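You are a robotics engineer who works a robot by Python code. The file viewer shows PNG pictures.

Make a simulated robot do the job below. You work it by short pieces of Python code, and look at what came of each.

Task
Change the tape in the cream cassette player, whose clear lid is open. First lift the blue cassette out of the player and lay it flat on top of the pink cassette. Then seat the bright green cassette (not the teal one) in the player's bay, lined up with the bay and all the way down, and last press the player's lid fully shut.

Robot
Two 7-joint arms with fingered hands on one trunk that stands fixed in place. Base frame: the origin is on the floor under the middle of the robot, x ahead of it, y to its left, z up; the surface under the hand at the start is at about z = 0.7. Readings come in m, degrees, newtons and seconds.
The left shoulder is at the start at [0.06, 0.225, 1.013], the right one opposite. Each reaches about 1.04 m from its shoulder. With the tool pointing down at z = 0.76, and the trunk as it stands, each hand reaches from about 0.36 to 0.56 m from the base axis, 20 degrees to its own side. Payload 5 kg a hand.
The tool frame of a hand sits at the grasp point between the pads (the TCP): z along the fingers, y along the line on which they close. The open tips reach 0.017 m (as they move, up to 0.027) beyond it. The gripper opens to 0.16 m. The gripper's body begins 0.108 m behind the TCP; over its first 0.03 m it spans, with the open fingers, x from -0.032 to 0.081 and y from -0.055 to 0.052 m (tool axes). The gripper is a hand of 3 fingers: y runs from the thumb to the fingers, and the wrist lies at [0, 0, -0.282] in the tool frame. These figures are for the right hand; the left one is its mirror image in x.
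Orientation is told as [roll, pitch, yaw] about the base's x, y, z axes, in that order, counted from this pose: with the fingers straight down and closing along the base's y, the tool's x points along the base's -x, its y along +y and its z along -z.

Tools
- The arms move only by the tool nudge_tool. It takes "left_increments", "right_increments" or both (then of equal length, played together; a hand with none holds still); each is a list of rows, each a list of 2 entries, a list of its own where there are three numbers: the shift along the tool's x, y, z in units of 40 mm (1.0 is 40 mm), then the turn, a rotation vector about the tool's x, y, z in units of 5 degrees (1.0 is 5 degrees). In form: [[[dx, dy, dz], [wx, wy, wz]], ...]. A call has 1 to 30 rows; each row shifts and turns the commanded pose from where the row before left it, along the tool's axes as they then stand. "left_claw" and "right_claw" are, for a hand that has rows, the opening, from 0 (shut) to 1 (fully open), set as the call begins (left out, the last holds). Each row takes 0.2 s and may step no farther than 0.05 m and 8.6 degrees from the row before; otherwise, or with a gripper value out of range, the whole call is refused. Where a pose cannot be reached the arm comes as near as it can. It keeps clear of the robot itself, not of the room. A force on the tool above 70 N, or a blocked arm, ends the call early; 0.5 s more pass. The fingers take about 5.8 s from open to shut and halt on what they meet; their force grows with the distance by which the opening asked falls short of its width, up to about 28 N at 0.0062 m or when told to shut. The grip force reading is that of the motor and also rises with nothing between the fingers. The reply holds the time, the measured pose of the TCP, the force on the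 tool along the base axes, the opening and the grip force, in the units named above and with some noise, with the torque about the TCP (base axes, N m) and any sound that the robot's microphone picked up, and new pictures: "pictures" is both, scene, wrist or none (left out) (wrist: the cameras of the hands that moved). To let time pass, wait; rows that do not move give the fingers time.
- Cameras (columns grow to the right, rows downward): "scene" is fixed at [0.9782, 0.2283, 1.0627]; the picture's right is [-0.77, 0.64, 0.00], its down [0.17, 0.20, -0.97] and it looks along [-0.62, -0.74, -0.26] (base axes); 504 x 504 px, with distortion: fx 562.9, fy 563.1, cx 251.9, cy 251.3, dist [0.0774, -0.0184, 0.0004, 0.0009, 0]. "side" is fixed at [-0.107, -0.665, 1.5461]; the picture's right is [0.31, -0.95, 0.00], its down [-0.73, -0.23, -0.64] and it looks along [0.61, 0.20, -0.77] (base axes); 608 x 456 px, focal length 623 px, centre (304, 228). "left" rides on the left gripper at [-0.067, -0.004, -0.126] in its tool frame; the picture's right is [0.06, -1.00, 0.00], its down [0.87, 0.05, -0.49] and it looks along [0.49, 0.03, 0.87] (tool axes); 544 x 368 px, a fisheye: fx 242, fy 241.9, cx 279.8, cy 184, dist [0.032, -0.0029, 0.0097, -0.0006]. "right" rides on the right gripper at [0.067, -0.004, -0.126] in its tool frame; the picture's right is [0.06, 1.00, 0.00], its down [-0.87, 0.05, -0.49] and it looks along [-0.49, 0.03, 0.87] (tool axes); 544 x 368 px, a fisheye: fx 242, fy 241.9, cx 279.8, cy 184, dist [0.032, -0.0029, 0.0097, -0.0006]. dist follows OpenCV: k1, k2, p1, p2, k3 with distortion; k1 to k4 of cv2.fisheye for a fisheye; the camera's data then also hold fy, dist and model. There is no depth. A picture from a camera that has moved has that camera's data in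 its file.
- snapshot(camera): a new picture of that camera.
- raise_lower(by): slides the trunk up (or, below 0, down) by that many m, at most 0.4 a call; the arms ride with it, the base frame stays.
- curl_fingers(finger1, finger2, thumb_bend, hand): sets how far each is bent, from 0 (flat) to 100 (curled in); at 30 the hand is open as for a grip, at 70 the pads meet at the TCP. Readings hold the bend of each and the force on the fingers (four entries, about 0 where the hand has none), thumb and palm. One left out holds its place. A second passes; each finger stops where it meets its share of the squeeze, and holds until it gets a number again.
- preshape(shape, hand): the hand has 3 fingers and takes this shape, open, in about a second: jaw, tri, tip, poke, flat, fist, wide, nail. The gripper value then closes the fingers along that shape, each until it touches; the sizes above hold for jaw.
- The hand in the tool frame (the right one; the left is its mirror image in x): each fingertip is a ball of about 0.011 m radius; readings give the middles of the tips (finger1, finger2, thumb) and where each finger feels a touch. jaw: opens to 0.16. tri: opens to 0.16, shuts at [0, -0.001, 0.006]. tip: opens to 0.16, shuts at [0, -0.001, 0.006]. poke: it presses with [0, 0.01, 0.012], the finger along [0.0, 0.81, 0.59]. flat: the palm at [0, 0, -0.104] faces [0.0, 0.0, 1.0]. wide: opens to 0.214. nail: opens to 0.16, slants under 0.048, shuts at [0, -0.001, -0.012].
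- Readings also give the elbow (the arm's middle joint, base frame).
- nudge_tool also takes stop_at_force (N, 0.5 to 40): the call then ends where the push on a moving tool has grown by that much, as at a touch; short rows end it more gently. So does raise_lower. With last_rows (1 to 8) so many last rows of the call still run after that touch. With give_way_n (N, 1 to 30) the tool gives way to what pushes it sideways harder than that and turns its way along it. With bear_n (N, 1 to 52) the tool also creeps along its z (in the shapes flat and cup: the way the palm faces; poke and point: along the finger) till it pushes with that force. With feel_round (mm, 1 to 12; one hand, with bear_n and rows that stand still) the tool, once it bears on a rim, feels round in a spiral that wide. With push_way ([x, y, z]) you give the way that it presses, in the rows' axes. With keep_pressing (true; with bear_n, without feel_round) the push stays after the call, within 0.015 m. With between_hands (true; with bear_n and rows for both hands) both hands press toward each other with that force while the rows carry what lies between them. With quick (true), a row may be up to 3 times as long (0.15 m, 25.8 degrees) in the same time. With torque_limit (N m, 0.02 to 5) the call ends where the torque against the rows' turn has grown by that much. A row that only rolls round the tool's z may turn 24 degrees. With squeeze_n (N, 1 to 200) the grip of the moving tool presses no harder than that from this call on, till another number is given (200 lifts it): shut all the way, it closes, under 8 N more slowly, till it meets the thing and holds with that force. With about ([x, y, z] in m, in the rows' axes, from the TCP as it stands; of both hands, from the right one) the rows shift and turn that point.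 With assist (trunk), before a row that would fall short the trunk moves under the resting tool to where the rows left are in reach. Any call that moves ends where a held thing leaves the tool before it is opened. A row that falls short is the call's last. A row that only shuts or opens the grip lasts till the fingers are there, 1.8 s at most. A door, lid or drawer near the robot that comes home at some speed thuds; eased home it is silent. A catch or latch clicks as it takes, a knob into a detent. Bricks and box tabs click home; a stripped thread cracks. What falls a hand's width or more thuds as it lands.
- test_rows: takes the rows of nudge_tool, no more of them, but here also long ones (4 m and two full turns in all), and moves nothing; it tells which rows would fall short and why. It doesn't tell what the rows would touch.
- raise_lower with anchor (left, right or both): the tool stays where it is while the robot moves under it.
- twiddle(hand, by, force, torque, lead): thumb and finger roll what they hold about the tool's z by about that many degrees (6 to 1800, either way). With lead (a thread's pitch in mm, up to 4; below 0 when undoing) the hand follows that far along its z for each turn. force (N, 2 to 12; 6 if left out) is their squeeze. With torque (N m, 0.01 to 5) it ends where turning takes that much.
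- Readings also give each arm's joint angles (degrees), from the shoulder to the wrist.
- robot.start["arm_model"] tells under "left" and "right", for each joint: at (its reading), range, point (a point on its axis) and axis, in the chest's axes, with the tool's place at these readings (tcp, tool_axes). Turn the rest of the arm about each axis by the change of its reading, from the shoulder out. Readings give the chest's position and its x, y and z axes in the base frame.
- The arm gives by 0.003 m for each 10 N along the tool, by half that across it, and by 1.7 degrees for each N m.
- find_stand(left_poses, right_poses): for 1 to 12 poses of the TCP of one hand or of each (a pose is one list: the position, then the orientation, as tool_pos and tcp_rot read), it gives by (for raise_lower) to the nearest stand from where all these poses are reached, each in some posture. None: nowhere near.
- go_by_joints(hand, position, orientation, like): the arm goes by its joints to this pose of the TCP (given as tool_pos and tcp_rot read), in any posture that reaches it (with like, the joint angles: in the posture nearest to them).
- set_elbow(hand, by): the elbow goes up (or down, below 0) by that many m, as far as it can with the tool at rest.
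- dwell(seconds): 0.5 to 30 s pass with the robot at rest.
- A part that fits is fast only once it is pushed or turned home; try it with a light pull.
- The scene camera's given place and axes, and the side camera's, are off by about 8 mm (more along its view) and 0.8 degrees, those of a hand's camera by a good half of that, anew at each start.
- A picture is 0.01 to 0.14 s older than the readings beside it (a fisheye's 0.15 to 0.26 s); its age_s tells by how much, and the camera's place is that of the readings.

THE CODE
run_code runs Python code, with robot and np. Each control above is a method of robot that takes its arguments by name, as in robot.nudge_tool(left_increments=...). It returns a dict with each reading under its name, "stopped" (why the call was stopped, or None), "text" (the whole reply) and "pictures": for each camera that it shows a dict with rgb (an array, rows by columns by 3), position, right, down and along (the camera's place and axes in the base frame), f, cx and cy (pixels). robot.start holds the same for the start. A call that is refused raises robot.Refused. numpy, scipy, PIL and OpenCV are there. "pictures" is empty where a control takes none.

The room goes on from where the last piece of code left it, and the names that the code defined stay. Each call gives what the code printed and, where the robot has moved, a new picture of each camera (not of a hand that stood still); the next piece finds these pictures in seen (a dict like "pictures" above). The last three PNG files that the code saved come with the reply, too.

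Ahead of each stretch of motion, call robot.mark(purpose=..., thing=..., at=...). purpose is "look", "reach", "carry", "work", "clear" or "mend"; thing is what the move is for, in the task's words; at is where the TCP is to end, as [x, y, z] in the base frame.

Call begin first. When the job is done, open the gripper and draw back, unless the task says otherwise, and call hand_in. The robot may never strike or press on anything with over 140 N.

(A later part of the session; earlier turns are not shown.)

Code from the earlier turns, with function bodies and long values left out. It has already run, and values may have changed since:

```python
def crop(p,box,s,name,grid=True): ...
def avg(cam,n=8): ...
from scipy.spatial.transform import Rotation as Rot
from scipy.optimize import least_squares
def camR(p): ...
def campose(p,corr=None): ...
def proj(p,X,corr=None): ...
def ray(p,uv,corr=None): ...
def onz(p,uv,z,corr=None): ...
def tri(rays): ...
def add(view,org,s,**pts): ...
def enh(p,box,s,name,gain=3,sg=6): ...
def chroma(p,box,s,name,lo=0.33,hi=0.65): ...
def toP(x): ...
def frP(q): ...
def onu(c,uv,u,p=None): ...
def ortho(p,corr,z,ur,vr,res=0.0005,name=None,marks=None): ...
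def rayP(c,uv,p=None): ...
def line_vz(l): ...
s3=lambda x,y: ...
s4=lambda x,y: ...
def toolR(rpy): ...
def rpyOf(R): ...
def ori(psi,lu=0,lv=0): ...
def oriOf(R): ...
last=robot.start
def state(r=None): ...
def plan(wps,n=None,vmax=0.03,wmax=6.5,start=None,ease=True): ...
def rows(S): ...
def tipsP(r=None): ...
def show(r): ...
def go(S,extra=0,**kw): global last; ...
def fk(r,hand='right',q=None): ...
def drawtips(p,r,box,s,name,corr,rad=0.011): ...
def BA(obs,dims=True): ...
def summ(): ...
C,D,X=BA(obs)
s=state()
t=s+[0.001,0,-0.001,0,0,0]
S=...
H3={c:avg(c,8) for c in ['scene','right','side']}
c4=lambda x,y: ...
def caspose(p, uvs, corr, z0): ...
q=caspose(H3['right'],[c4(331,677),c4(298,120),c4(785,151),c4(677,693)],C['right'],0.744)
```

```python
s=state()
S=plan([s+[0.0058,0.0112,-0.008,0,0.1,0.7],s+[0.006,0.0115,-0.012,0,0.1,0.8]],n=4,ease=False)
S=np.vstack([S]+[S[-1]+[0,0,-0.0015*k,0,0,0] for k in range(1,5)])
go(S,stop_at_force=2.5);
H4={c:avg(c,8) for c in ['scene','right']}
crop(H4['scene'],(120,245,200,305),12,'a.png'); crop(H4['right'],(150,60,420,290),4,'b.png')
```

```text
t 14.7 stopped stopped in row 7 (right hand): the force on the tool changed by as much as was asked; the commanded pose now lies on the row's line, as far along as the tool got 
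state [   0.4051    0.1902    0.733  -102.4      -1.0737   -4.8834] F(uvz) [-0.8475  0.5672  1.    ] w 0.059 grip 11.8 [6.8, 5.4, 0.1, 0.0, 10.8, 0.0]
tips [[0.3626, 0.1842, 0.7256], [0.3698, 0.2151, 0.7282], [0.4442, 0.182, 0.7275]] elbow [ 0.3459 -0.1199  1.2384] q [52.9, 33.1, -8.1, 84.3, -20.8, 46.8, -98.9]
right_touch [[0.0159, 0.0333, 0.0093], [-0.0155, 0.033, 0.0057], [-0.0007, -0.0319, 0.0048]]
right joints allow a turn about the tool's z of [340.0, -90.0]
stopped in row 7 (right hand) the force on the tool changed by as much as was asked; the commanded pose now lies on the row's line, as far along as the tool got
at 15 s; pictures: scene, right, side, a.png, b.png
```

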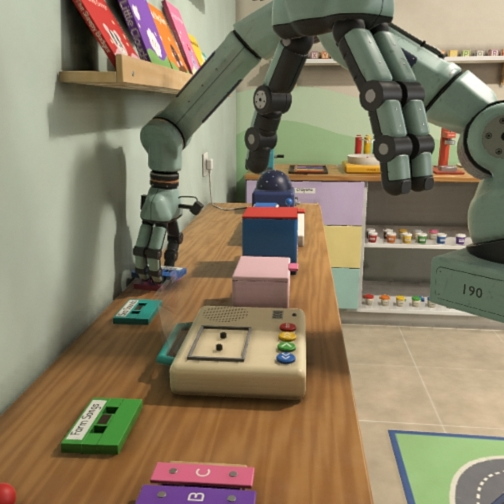

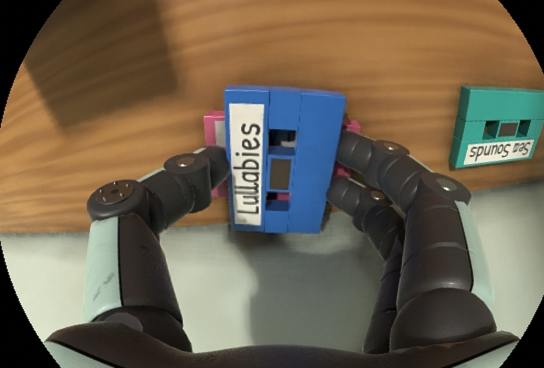

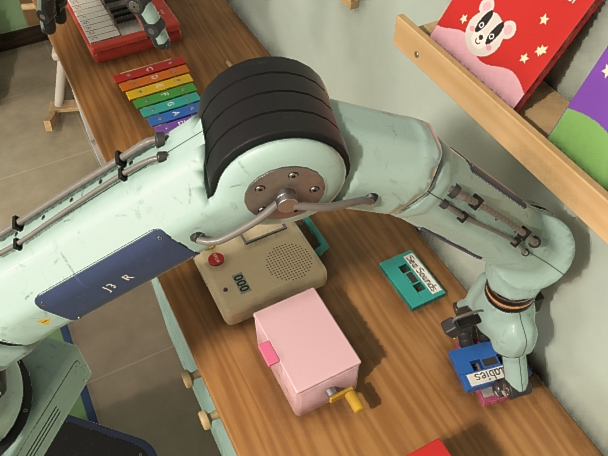

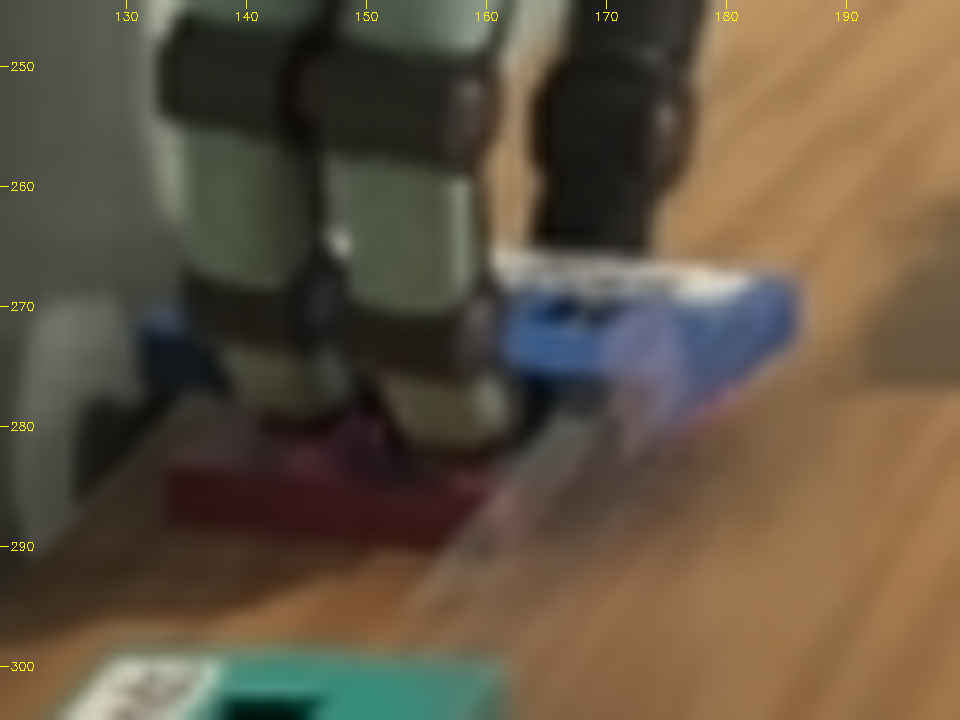

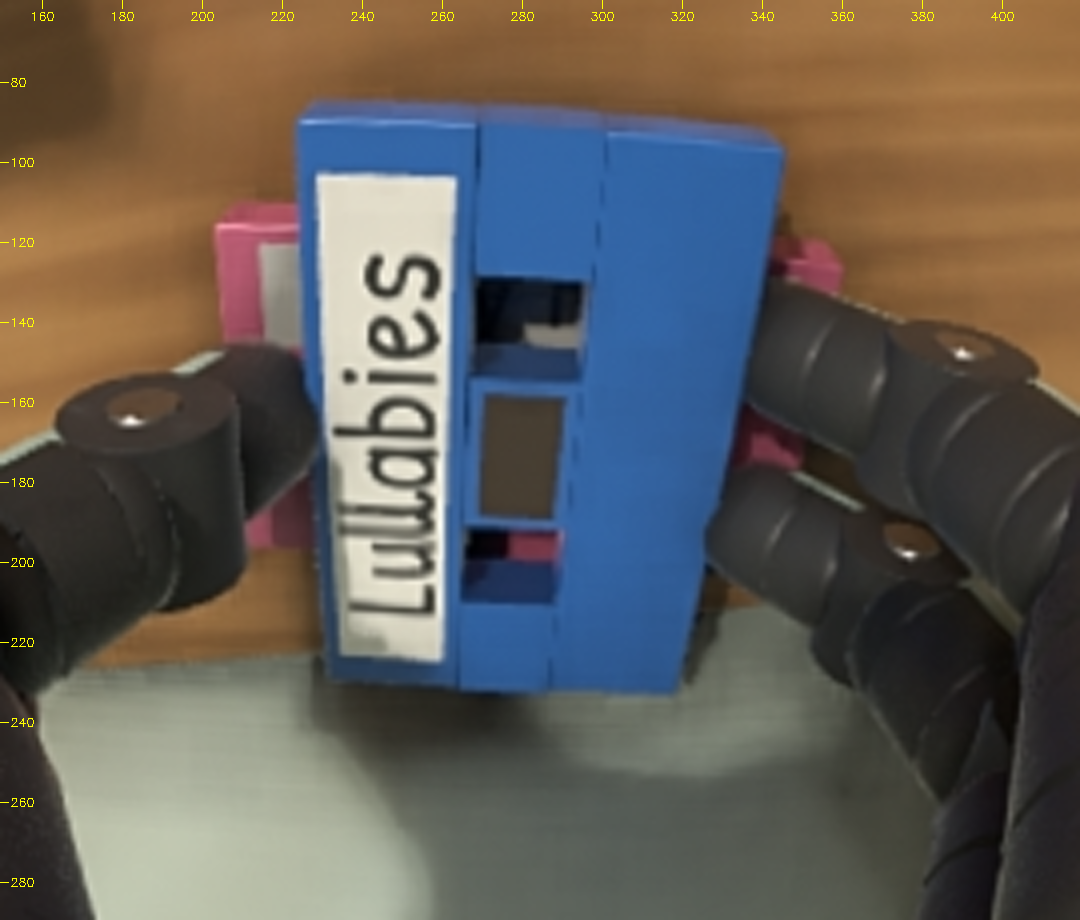

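```python
s=state()
e=[0.33,0.148,0.780,-98,-0.5,-8.5]
robot.mark(purpose='clear',thing='blue cassette',at=list(map(float,frP(e[:3]))))
s1=s+[0,0,0.0008,0,0,0]
S=plan([s+[-0.001,-0.005,0.016,0,0,-0.7],[0.385,0.165,0.768,-101.5,-1,-7.3],e],n=7,start=s1)
S=np.vstack([s,s1,s1,s1,S]); print(S.round(3))
go(S,right_claw=0.73);
H5={c:avg(c,8) for c in ['scene','right','side']}
crop(H5['scene'],(120,245,200,305),12,'a.png'); crop(H5['right'],(60,90,300,290),4,'b.png'); crop(H5['side'],(420,300,560,430),6,'c.png')
```

```text
[[   0.405    0.19     0.733 -102.4     -1.074   -4.883]
 [   0.405    0.19     0.734 -102.4     -1.074   -4.883]
 [   0.405    0.19     0.734 -102.4     -1.074   -4.883]
 [   0.405    0.19     0.734 -102.4     -1.074   -4.883]
 [   0.405    0.19     0.734 -102.4     -1.074   -4.883]
 [   0.405    0.189    0.74  -102.4     -1.074   -5.147]
 [   0.403    0.183    0.753 -102.363   -1.071   -5.862]
 [   0.388    0.167    0.767 -101.645   -1.013   -7.159]
 [   0.369    0.157    0.774 -100.599   -0.892   -7.888]
 [   0.35     0.151    0.778  -99.354   -0.709   -8.337]
 [   0.336    0.149    0.78   -98.417   -0.565   -8.482]
 [   0.33     0.148    0.78   -98.      -0.5     -8.5  ]]
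t 19.1 stopped None 
state [  0.3309   0.1485   0.781  -98.3427  -0.4037  -8.2288] F(uvz) [-0.989   0.5674  1.    ] w 0.1132 grip 0.0 [0.1, 0.0, 0.1, 0.0, 0.1, 0.0]
tips [[0.2602, 0.1443, 0.7736], [0.2656, 0.1738, 0.7769], [0.3995, 0.1392, 0.7749]] elbow [ 0.3211 -0.1681  1.3028] q [43.7, 22.1, -9.6, 101.0, -24.3, 38.3, -89.0]
right joints allow a turn about the tool's z of [360.0, -100.0]
at 19 s; pictures: scene, right, side, a.png, b.png, c.png
```

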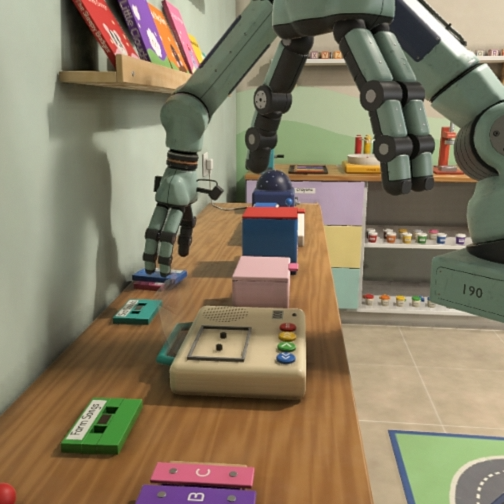

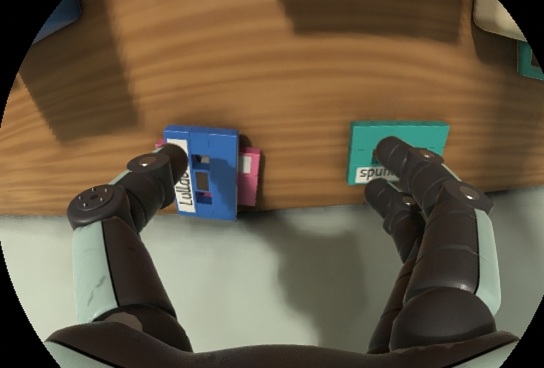

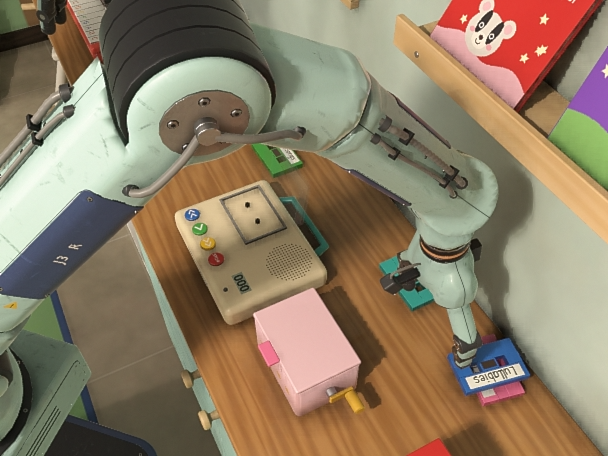

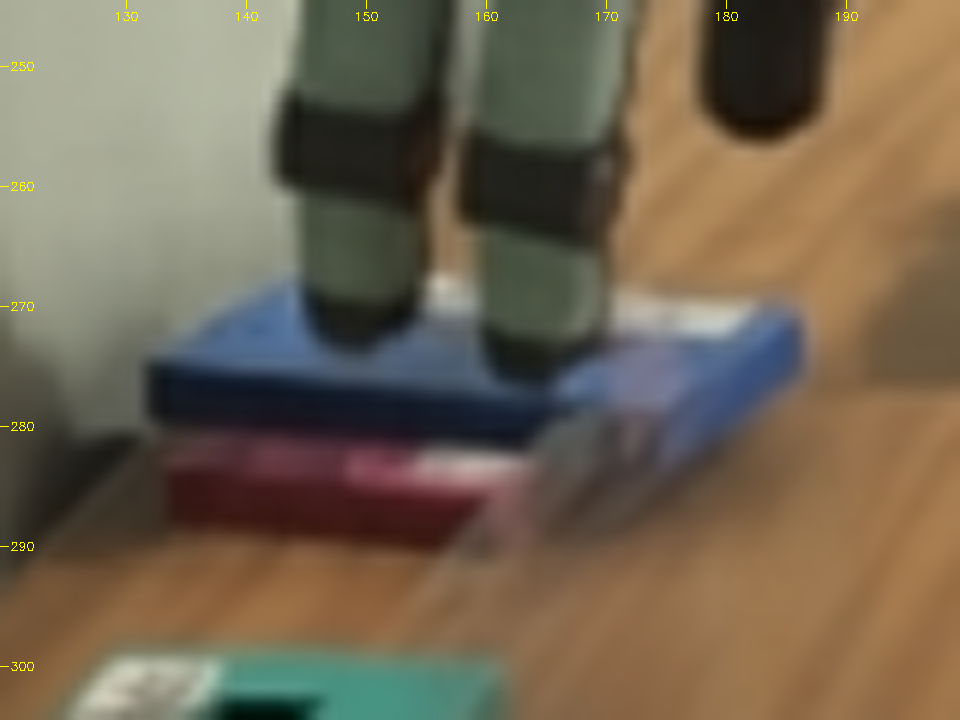

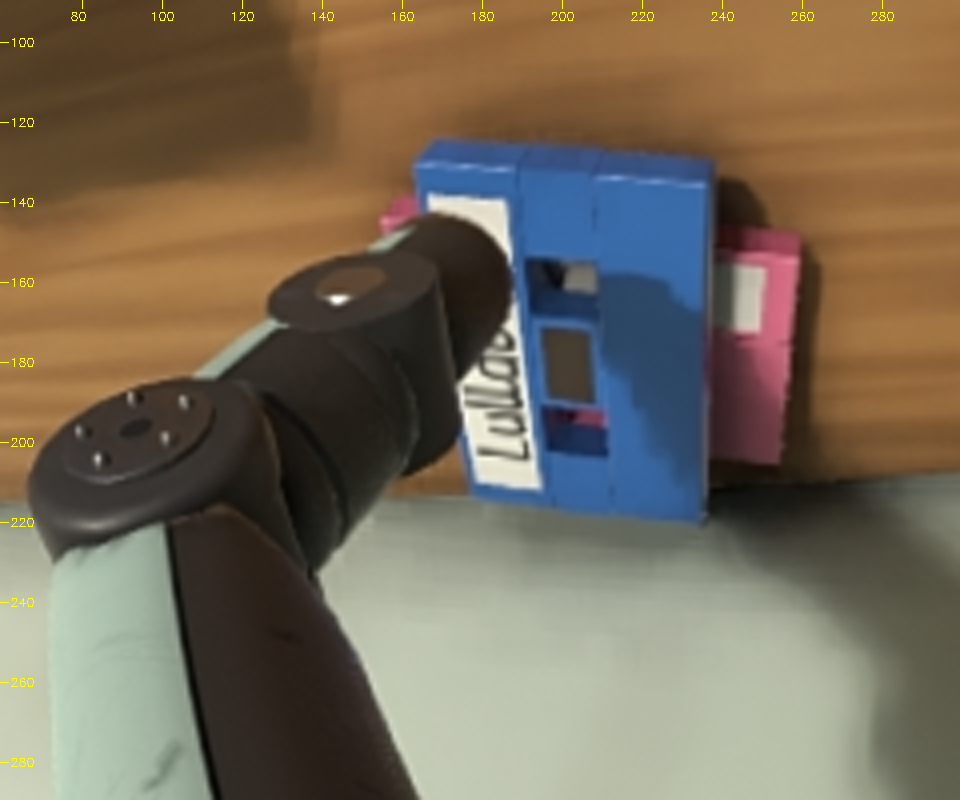

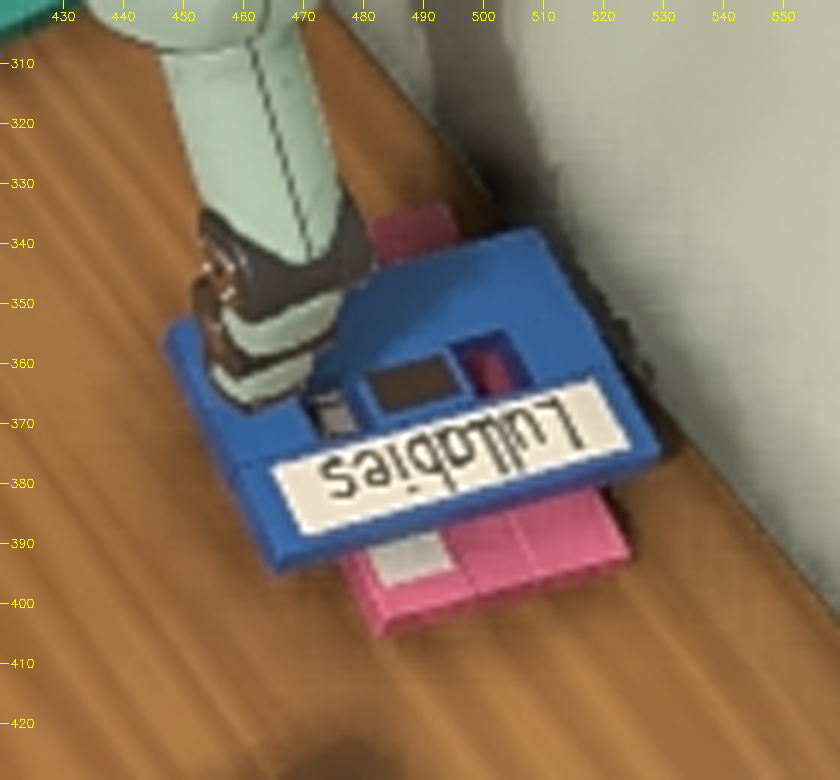

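```python
robot.mark(purpose='reach',thing='bright green cassette',at=list(map(float,frP([-0.153,0.119,0.72]))))
S=plan([[0.14,0.148,0.786,-93,0,-8.5],[-0.04,0.144,0.786,-90,0,-4.5],[-0.125,0.130,0.775,-89.4,0,-1],[-0.153,0.119,0.748,-89.2,0,0]],n=19)
print(S.round(3)); tr=robot.test_rows(right_increments=rows(S))['text']; print(tr)
if tr.startswith('every row'):
    go(S,right_claw=0.73)
    H6={c:avg(c,8) for c in ['scene','right']}; R6=last
    crop(H6['right'],(160,80,400,240),4,'a.png'); crop(H6['scene'],(30,320,200,470),6,'b.png')
```

```text
[[  0.331   0.148   0.781 -98.343  -0.404  -8.229]
 [  0.323   0.148   0.781 -98.079  -0.379  -8.261]
 [  0.304   0.148   0.782 -97.452  -0.318  -8.328]
 [  0.274   0.148   0.783 -96.496  -0.227  -8.407]
 [  0.244   0.148   0.784 -95.595  -0.145  -8.457]
 [  0.213   0.148   0.785 -94.754  -0.077  -8.485]
 [  0.183   0.148   0.786 -93.979  -0.028  -8.497]
 [  0.153   0.148   0.786 -93.277  -0.003  -8.5  ]
 [  0.123   0.148   0.786 -92.642   0.     -8.441]
 [  0.092   0.148   0.786 -92.033   0.     -8.085]
 [  0.062   0.147   0.786 -91.46    0.     -7.472]
 [  0.032   0.146   0.786 -90.938   0.     -6.678]
 [  0.002   0.146   0.786 -90.485   0.     -5.778]
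 [ -0.029   0.144   0.786 -90.116   0.     -4.849]
 [ -0.059   0.143   0.785 -89.84    0.     -3.839]
 [ -0.09    0.138   0.782 -89.625   0.     -2.504]
 [ -0.119   0.132   0.777 -89.444   0.     -1.252]
 [ -0.138   0.126   0.766 -89.306   0.     -0.511]
 [ -0.149   0.121   0.754 -89.229   0.     -0.136]
 [ -0.153   0.119   0.748 -89.2     0.     -0.   ]]
every row is in reach
right fingertips at the last pose, as now bent (base frame): [[0.767, -0.278, 0.741], [0.787, -0.3, 0.74], [0.681, -0.389, 0.742]]
t 23.5 stopped None 
state [ -0.1544   0.1176   0.7471 -88.9997  -0.3017   0.0947] F(uvz) [0.2836 0.4238 0.4   ] w 0.1131 grip 0.0 [0.0, 0.1, 0.0, 0.0, 0.1, 0.0]
tips [[-0.2233, 0.101, 0.7406], [-0.2228, 0.1312, 0.7395], [-0.0851, 0.1189, 0.7423]] elbow [ 0.0634 -0.1239  1.195 ] q [3.6, 54.1, -7.7, 67.5, -35.4, 66.4, -62.9]
right joints allow a turn about the tool's z of [260.0, -120.0]
at 23 s; pictures: scene, right, side, a.png, b.png
```

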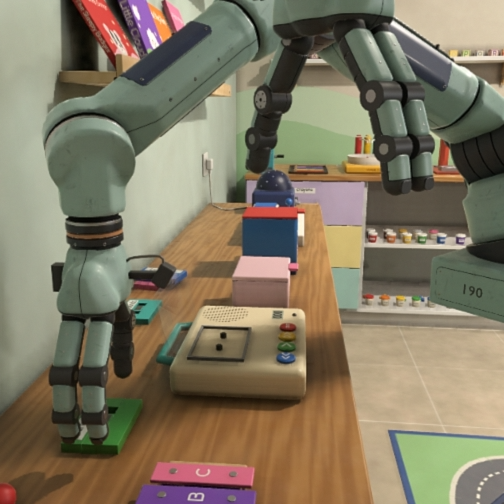

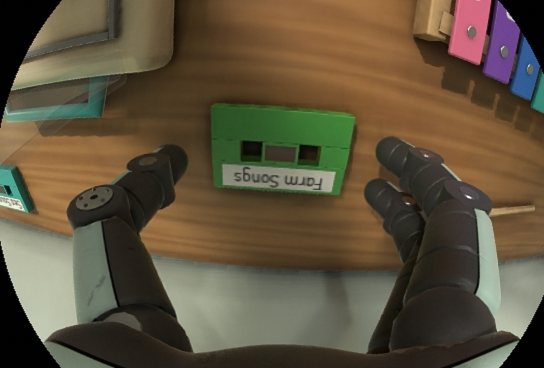

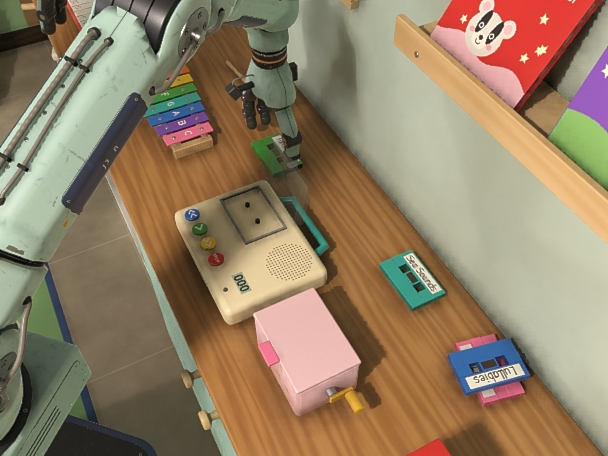

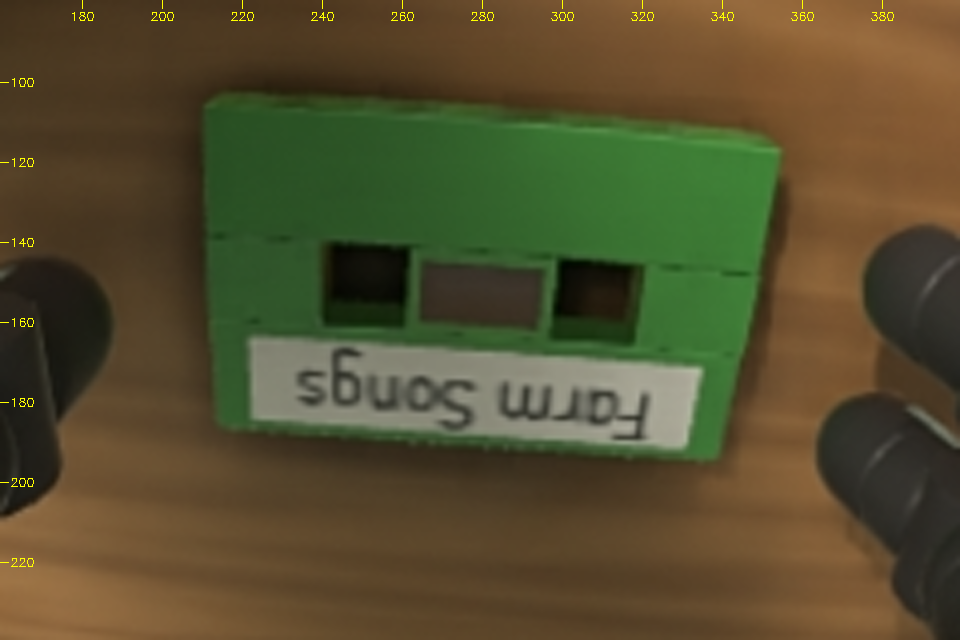

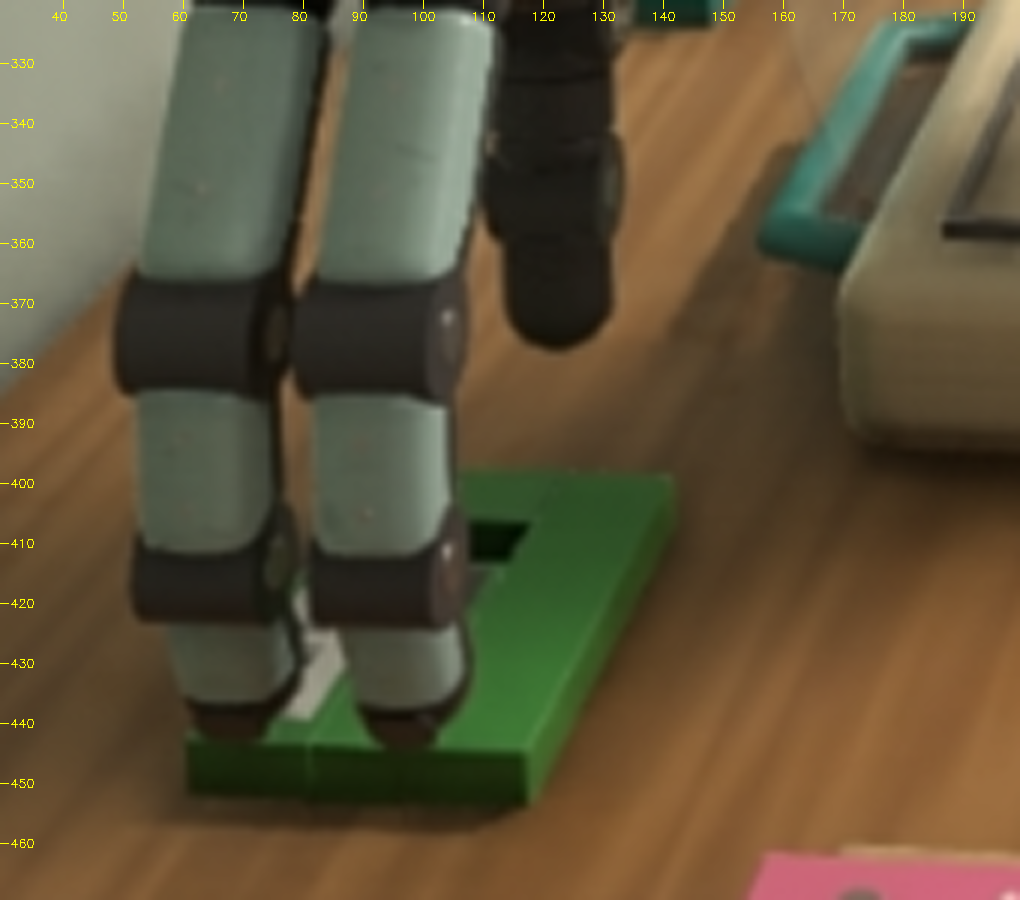

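```python
c4=lambda x,y:(160+x/4-.5,80+y/4-.5)
uv=[c4(719,461),c4(218,427),c4(205,107),c4(781,149)]
q=caspose(H6['right'],uv,C['right'],0.713); print(q,q.mean(0))
q=np.array([toP(onz(H6['right'],u,0.7128,C['right'])) for u in uv]); ax=q[1]-q[0]+q[2]-q[3]; print(q,q.mean(0),np.degrees(np.arctan2(ax[1],ax[0])))
drawtips(H6['scene'],R6,(30,340,170,470),7,'b.png',C['scene'])
Sd=avg('side',16)
ortho(Sd,C['side'],0.7499,(-0.08,0.08),(-0.06,0.06),0.00016,'a.png');
```

```text
res [-0.25  0.08  0.33  0.17 -0.13 -0.21  0.05 -0.03]
[[-0.2035  0.1522  0.7116]
 [-0.1035  0.1536  0.711 ]
 [-0.1027  0.0896  0.7106]
 [-0.2026  0.0882  0.7112]] [-0.1531  0.1209  0.7111]
[[-0.2033  0.1514  0.7128]
 [-0.1037  0.1523  0.7128]
 [-0.1034  0.0892  0.7128]
 [-0.2021  0.0879  0.7128]] [-0.1531  0.1202  0.7128] 0.6413473330395583
at 23 s; pictures: b.png, a.png
```

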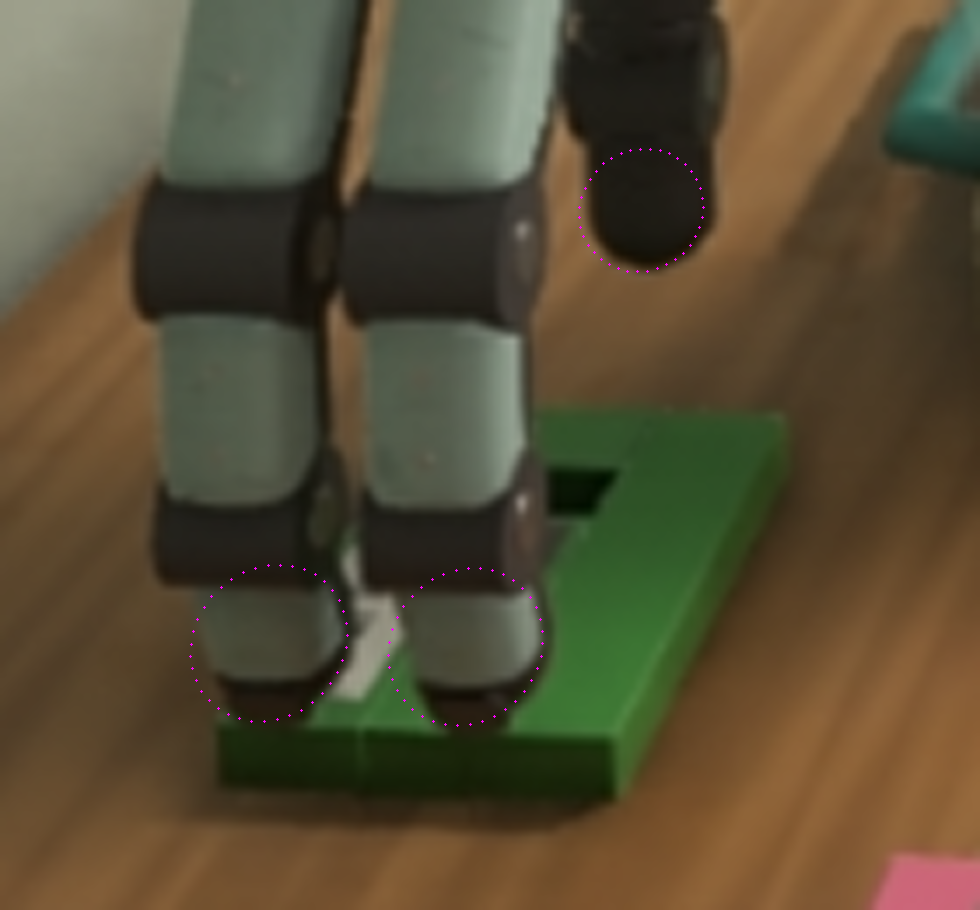

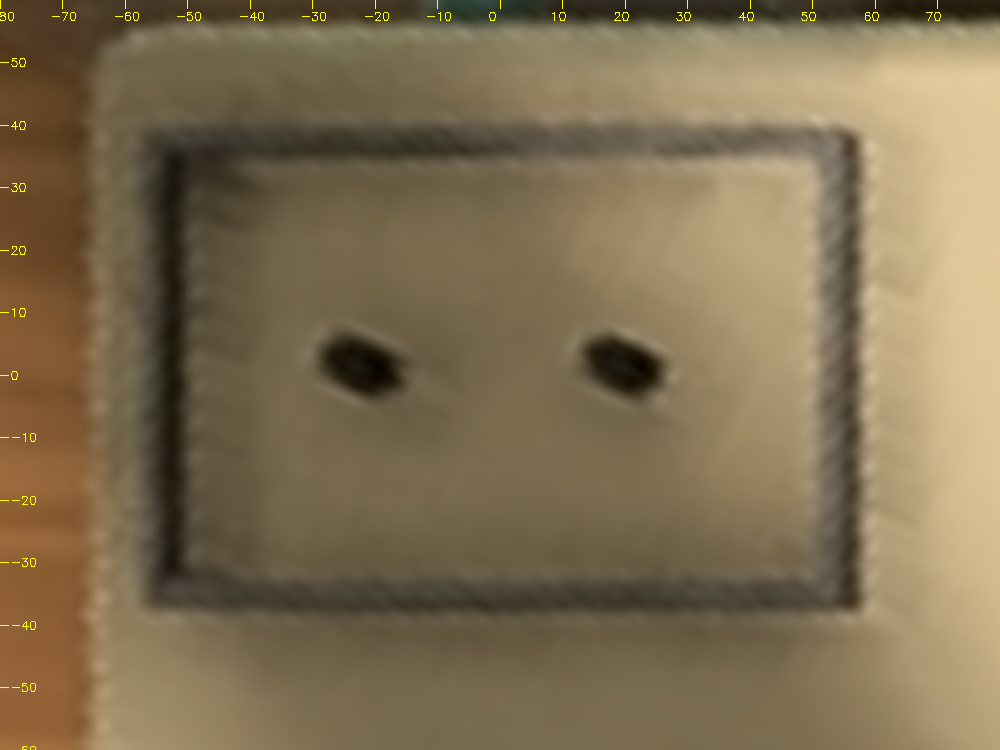

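```python
g=[-0.1531,0.1203,0.7235,-89.3,0.2,0]
S=plan([g],n=4,ease=False)
S=np.vstack([S]+[S[-1]+[0,0,-0.0015*k,0,0,0] for k in range(1,5)])
go(S,stop_at_force=2.5);
H7={c:avg(c,6) for c in ['scene','right']}; R7=last
drawtips(H7['scene'],R7,(30,370,170,490),7,'b.png',C['scene'])
```

```text
t 26.0 stopped stopped in row 8 (right hand): the force on the tool changed by as much as was asked; the commanded pose now lies on the row's line, as far along as the tool got 
state [ -0.1513   0.1202   0.7177 -89.3992   0.3031  -0.2968] F(uvz) [-0.3524  0.637   0.    ] w 0.1165 grip 0.1 [0.1, 0.4, 0.0, 0.0, 0.0, 0.1]
tips [[-0.2203, 0.1041, 0.7118], [-0.2205, 0.1343, 0.7114], [-0.082, 0.1209, 0.7121]] elbow [ 0.0603 -0.1162  1.18  ] q [4.9, 56.0, -7.5, 67.9, -34.5, 62.5, -61.4]
right_touch [None, [-0.0082, 0.0732, 0.0181], None]
right joints allow a turn about the tool's z of [250.0, -120.0]
stopped in row 8 (right hand) the force on the tool changed by as much as was asked; the commanded pose now lies on the row's line, as far along as the tool got
at 26 s; pictures: scene, right, side, b.png
```

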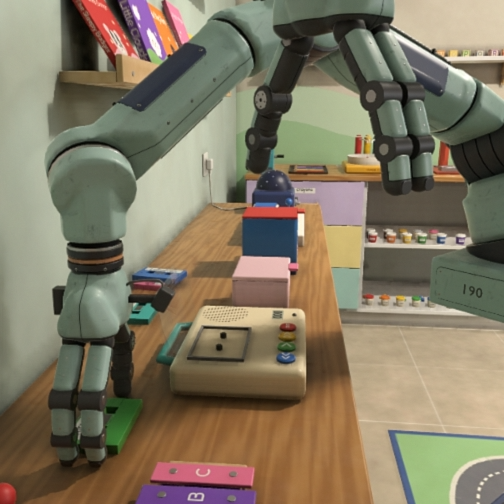

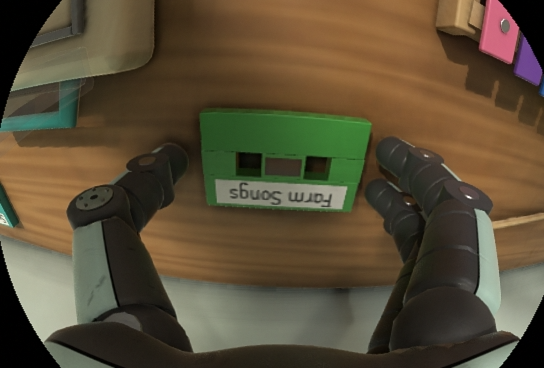

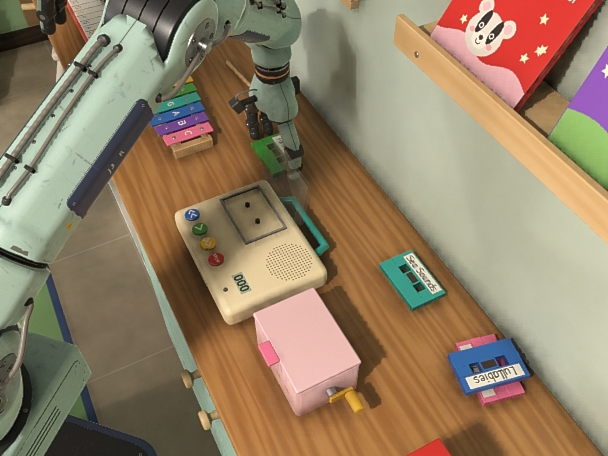

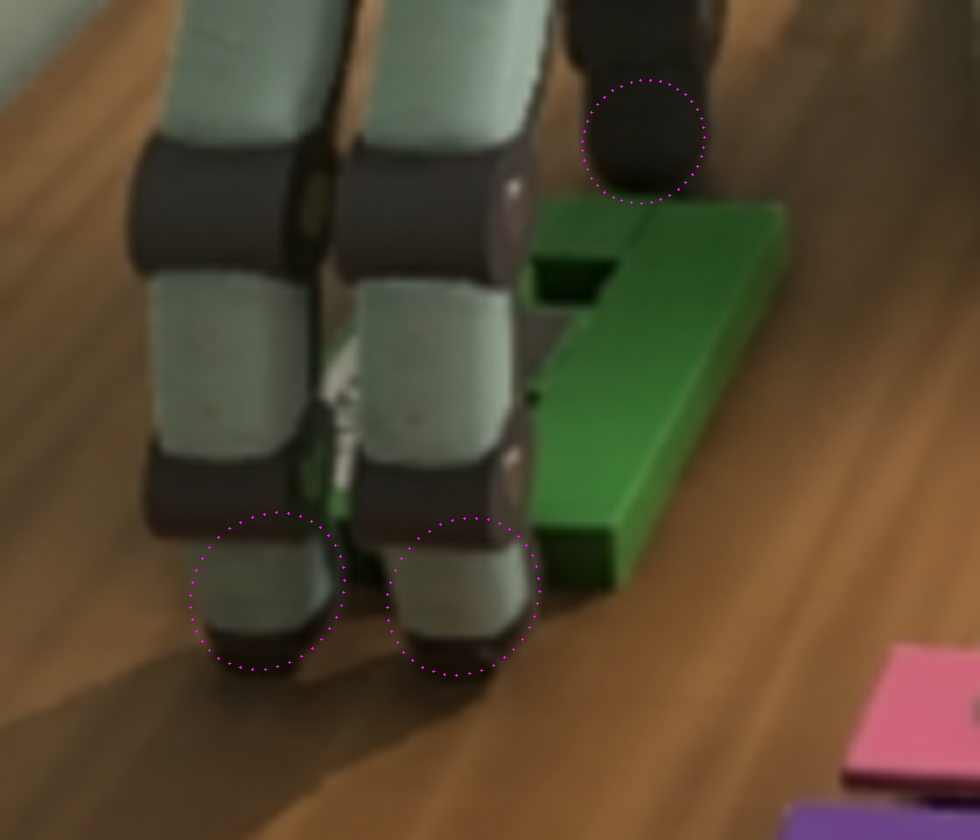

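```python
s=state(); t=s+[-0.0015,0,0.0001,0,0,0]
go(plan([t],n=1),extra=4,right_claw=0.0,squeeze_n=12);
H8={c:avg(c,6) for c in ['scene','right']}; R8=last
crop(H8['scene'],(30,370,170,490),7,'b.png'); crop(H8['right'],(160,80,400,240),4,'a.png')
```

```text
t 27.5 stopped None 
state [ -0.1544   0.12     0.7177 -89.3995   0.3021  -0.1968] F(uvz) [ 0.7071 -0.0012  0.4   ] w 0.0954 grip 10.5 [0.2, 0.9, 0.1, 0.0, 0.9, 0.1]
tips [[-0.2109, 0.1043, 0.7121], [-0.2117, 0.1347, 0.7126], [-0.0902, 0.1202, 0.7123]] elbow [ 0.0567 -0.1173  1.1793] q [4.9, 56.2, -7.4, 67.5, -34.4, 62.9, -61.6]
left_mean force [0.16, -0.08, 0.37]
right_mean force [0.27, 0.13, 0.57]
right_touch [None, [-0.0136, 0.0496, 0.0091], [0.0005, -0.0528, 0.0054]]
right joints allow a turn about the tool's z of [250.0, -120.0]
at 28 s; pictures: scene, right, side, b.png, a.png
```

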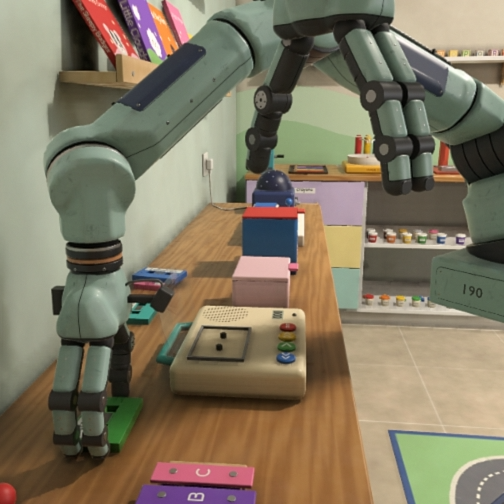

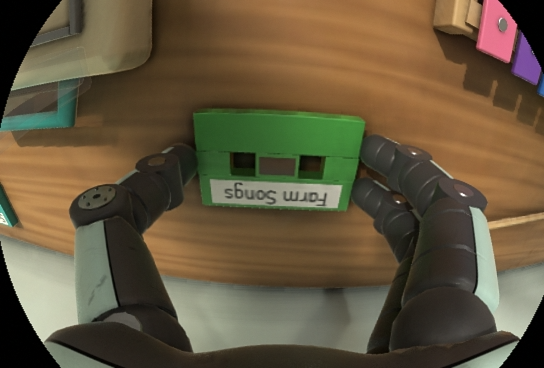

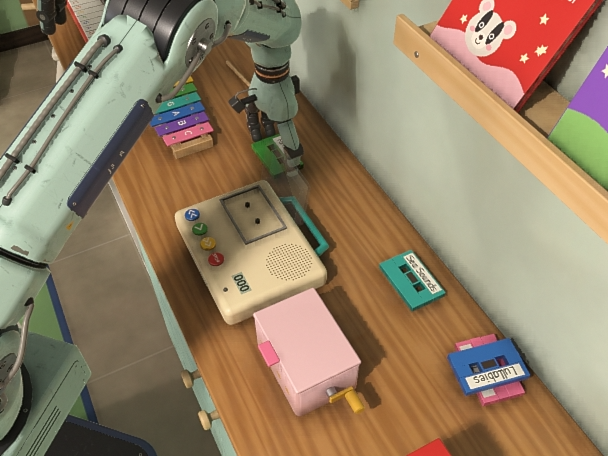

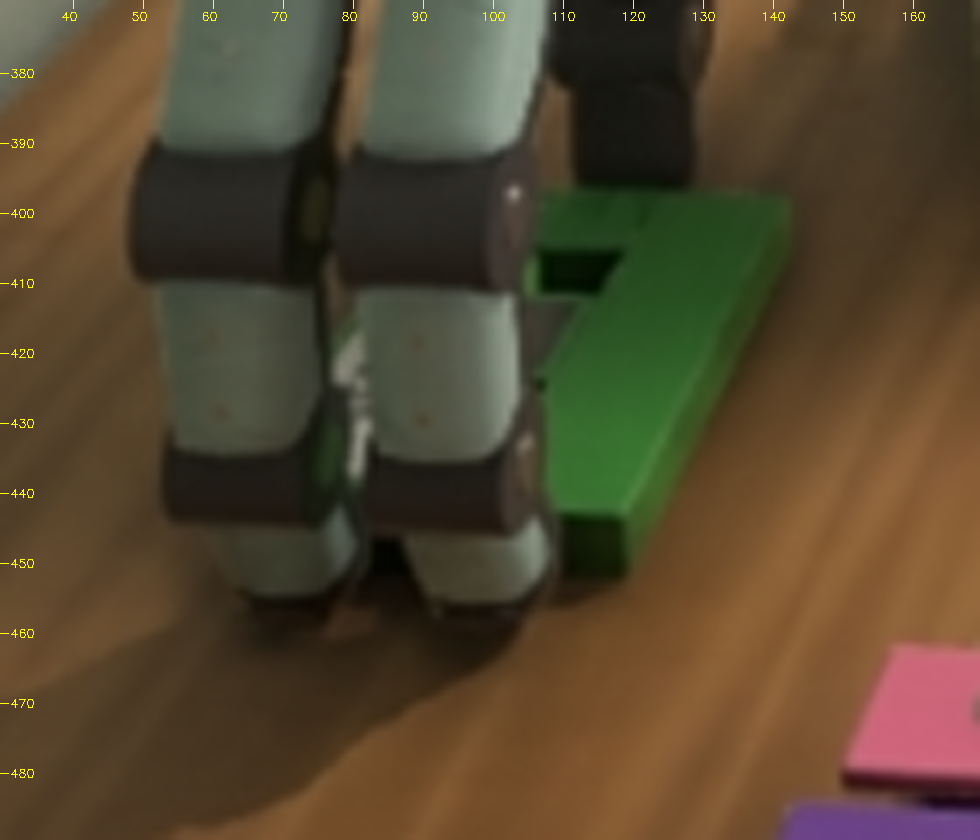

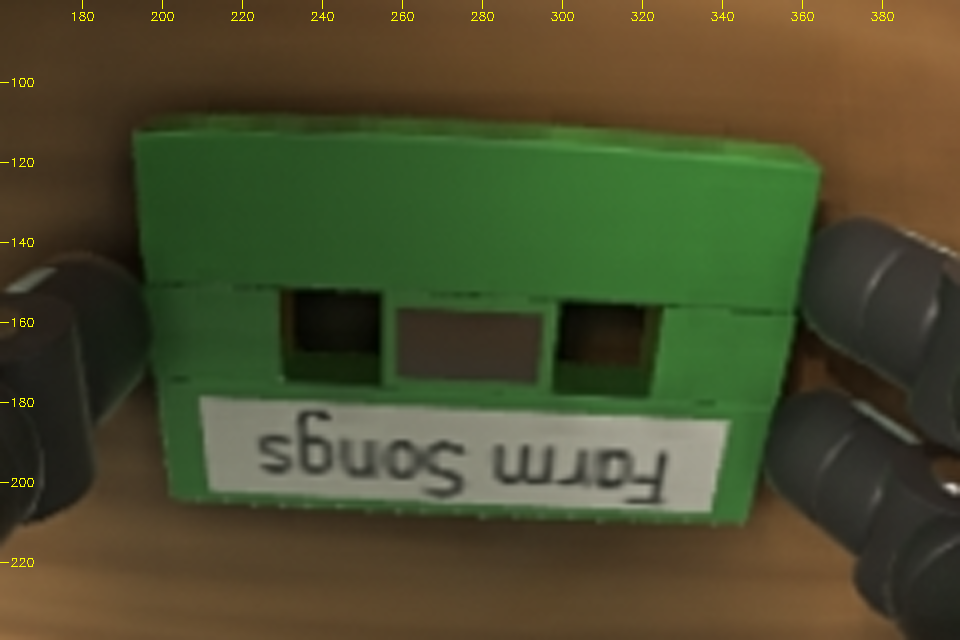

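```python
last=robot.dwell(seconds=0.5); show(last)
```

```text
t 28.0 stopped None 
state [ -0.1544   0.12     0.7178 -89.3995   0.3021  -0.1968] F(uvz) [-0.1407  0.4245  0.2   ] w 0.0932 grip 12.0 [6.5, 5.0, 0.0, 0.0, 11.3, 0.0]
tips [[-0.2105, 0.1046, 0.7124], [-0.2117, 0.1347, 0.7127], [-0.0934, 0.1203, 0.7121]] elbow [ 0.0556 -0.1153  1.1793] q [4.9, 56.2, -7.4, 67.4, -34.5, 62.9, -61.6]
left_mean force [0.26, -0.27, 0.26]
right_mean force [0.24, -0.09, 0.31]
right_touch [[0.0149, 0.0475, 0.0063], [-0.0157, 0.0474, 0.0061], [-0.0004, -0.0518, 0.0063]]
at 28 s; pictures: scene, side
```

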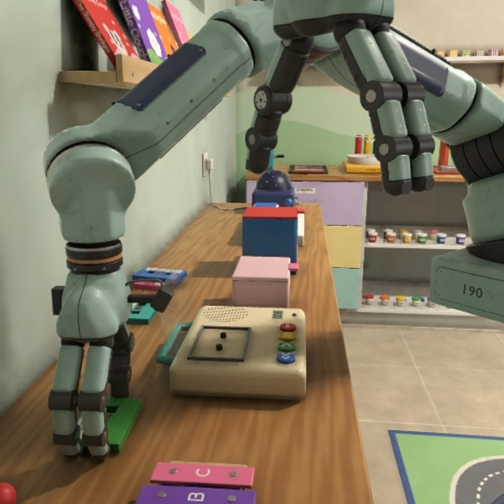

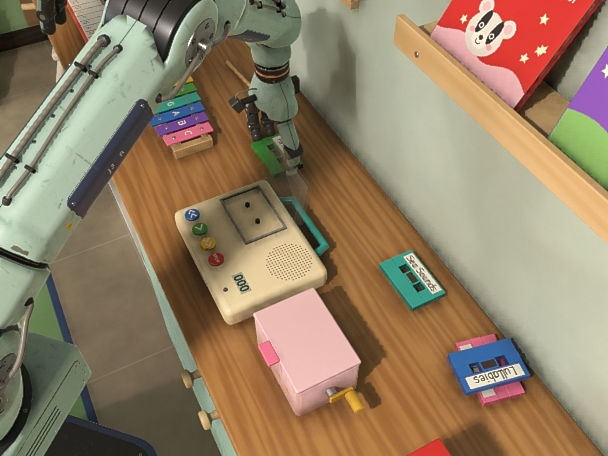

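```python
G0=avg('right',6)
robot.mark(purpose='carry',thing='bright green cassette',at=list(map(float,frP([-0.0025,0.001,0.765]))))
o=lambda p:[p,0.3,-0.2]
S=plan([[-0.155,0.12,0.76]+o(-89.4),[-0.155,0.117,0.84]+o(-89.5),[-0.14,0.10,0.882]+o(-89.6),[-0.08,0.045,0.892]+o(-89.8),[-0.03,0.005,0.878]+o(-90),[-0.005,-0.003,0.835]+o(-90.1),[-0.0025,0.0,0.781]+o(-90.2)],n=20)
print(S.round(3)); tr=robot.test_rows(right_increments=rows(S))['text']; print(tr)
if tr.startswith('every row'):
    go(S)
    H9={c:avg(c,8) for c in ['scene','right','side']}; R9=last
    crop(H9['right'],(160,70,400,240),5,'a.png'); crop(H9['scene'],(160,290,290,380),8,'b.png'); crop(H9['side'],(200,160,310,260),8,'c.png')
```

```text
[[ -0.154   0.12    0.718 -89.399   0.302  -0.197]
 [ -0.155   0.12    0.724 -89.399   0.302  -0.197]
 [ -0.155   0.12    0.739 -89.4     0.301  -0.199]
 [ -0.155   0.12    0.763 -89.4     0.3    -0.2  ]
 [ -0.155   0.12    0.788 -89.418   0.3    -0.2  ]
 [ -0.155   0.119   0.812 -89.452   0.3    -0.2  ]
 [ -0.155   0.117   0.836 -89.493   0.3    -0.2  ]
 [ -0.151   0.112   0.861 -89.538   0.3    -0.2  ]
 [ -0.142   0.102   0.881 -89.592   0.3    -0.2  ]
 [ -0.129   0.089   0.886 -89.647   0.3    -0.2  ]
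 [ -0.11    0.072   0.89  -89.704   0.3    -0.2  ]
 [ -0.09    0.054   0.892 -89.765   0.3    -0.2  ]
 [ -0.072   0.038   0.891 -89.832   0.3    -0.2  ]
 [ -0.052   0.02    0.887 -89.91    0.3    -0.2  ]
 [ -0.034   0.007   0.88  -89.984   0.3    -0.2  ]
 [ -0.019   0.001   0.867 -90.039   0.3    -0.2  ]
 [ -0.007  -0.003   0.843 -90.084   0.3    -0.2  ]
 [ -0.004  -0.003   0.82  -90.13    0.3    -0.2  ]
 [ -0.003  -0.002   0.8   -90.167   0.3    -0.2  ]
 [ -0.003  -0.001   0.787 -90.191   0.3    -0.2  ]
 [ -0.002   0.      0.781 -90.2     0.3    -0.2  ]]
every row is in reach
right fingertips at the last pose, as now bent (base frame): [[0.569, -0.314, 0.775], [0.59, -0.334, 0.775], [0.496, -0.407, 0.775]]
t 32.4 stopped None 
state [ -0.0021  -0.0008   0.7792 -89.9009   0.4997   0.2009] F(uvz) [-0.0698  0.4951  0.5   ] w 0.0928 grip 12.1 [6.3, 5.2, 0.0, 0.0, 11.4, 0.0]
tips [[-0.0583, -0.0157, 0.7741], [-0.0582, 0.014, 0.7739], [0.059, -0.001, 0.7733]] elbow [ 0.177  -0.1839  1.3212] q [3.7, 28.3, -11.2, 111.4, -34.9, 43.9, -51.7]
right_touch [[0.0147, 0.0475, 0.0064], [-0.0142, 0.0476, 0.0061], [0.0002, -0.0521, 0.0065]]
right joints allow a turn about the tool's z of [360.0, -130.0]
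at 32 s; pictures: scene, right, side, a.png, b.png, c.png
```

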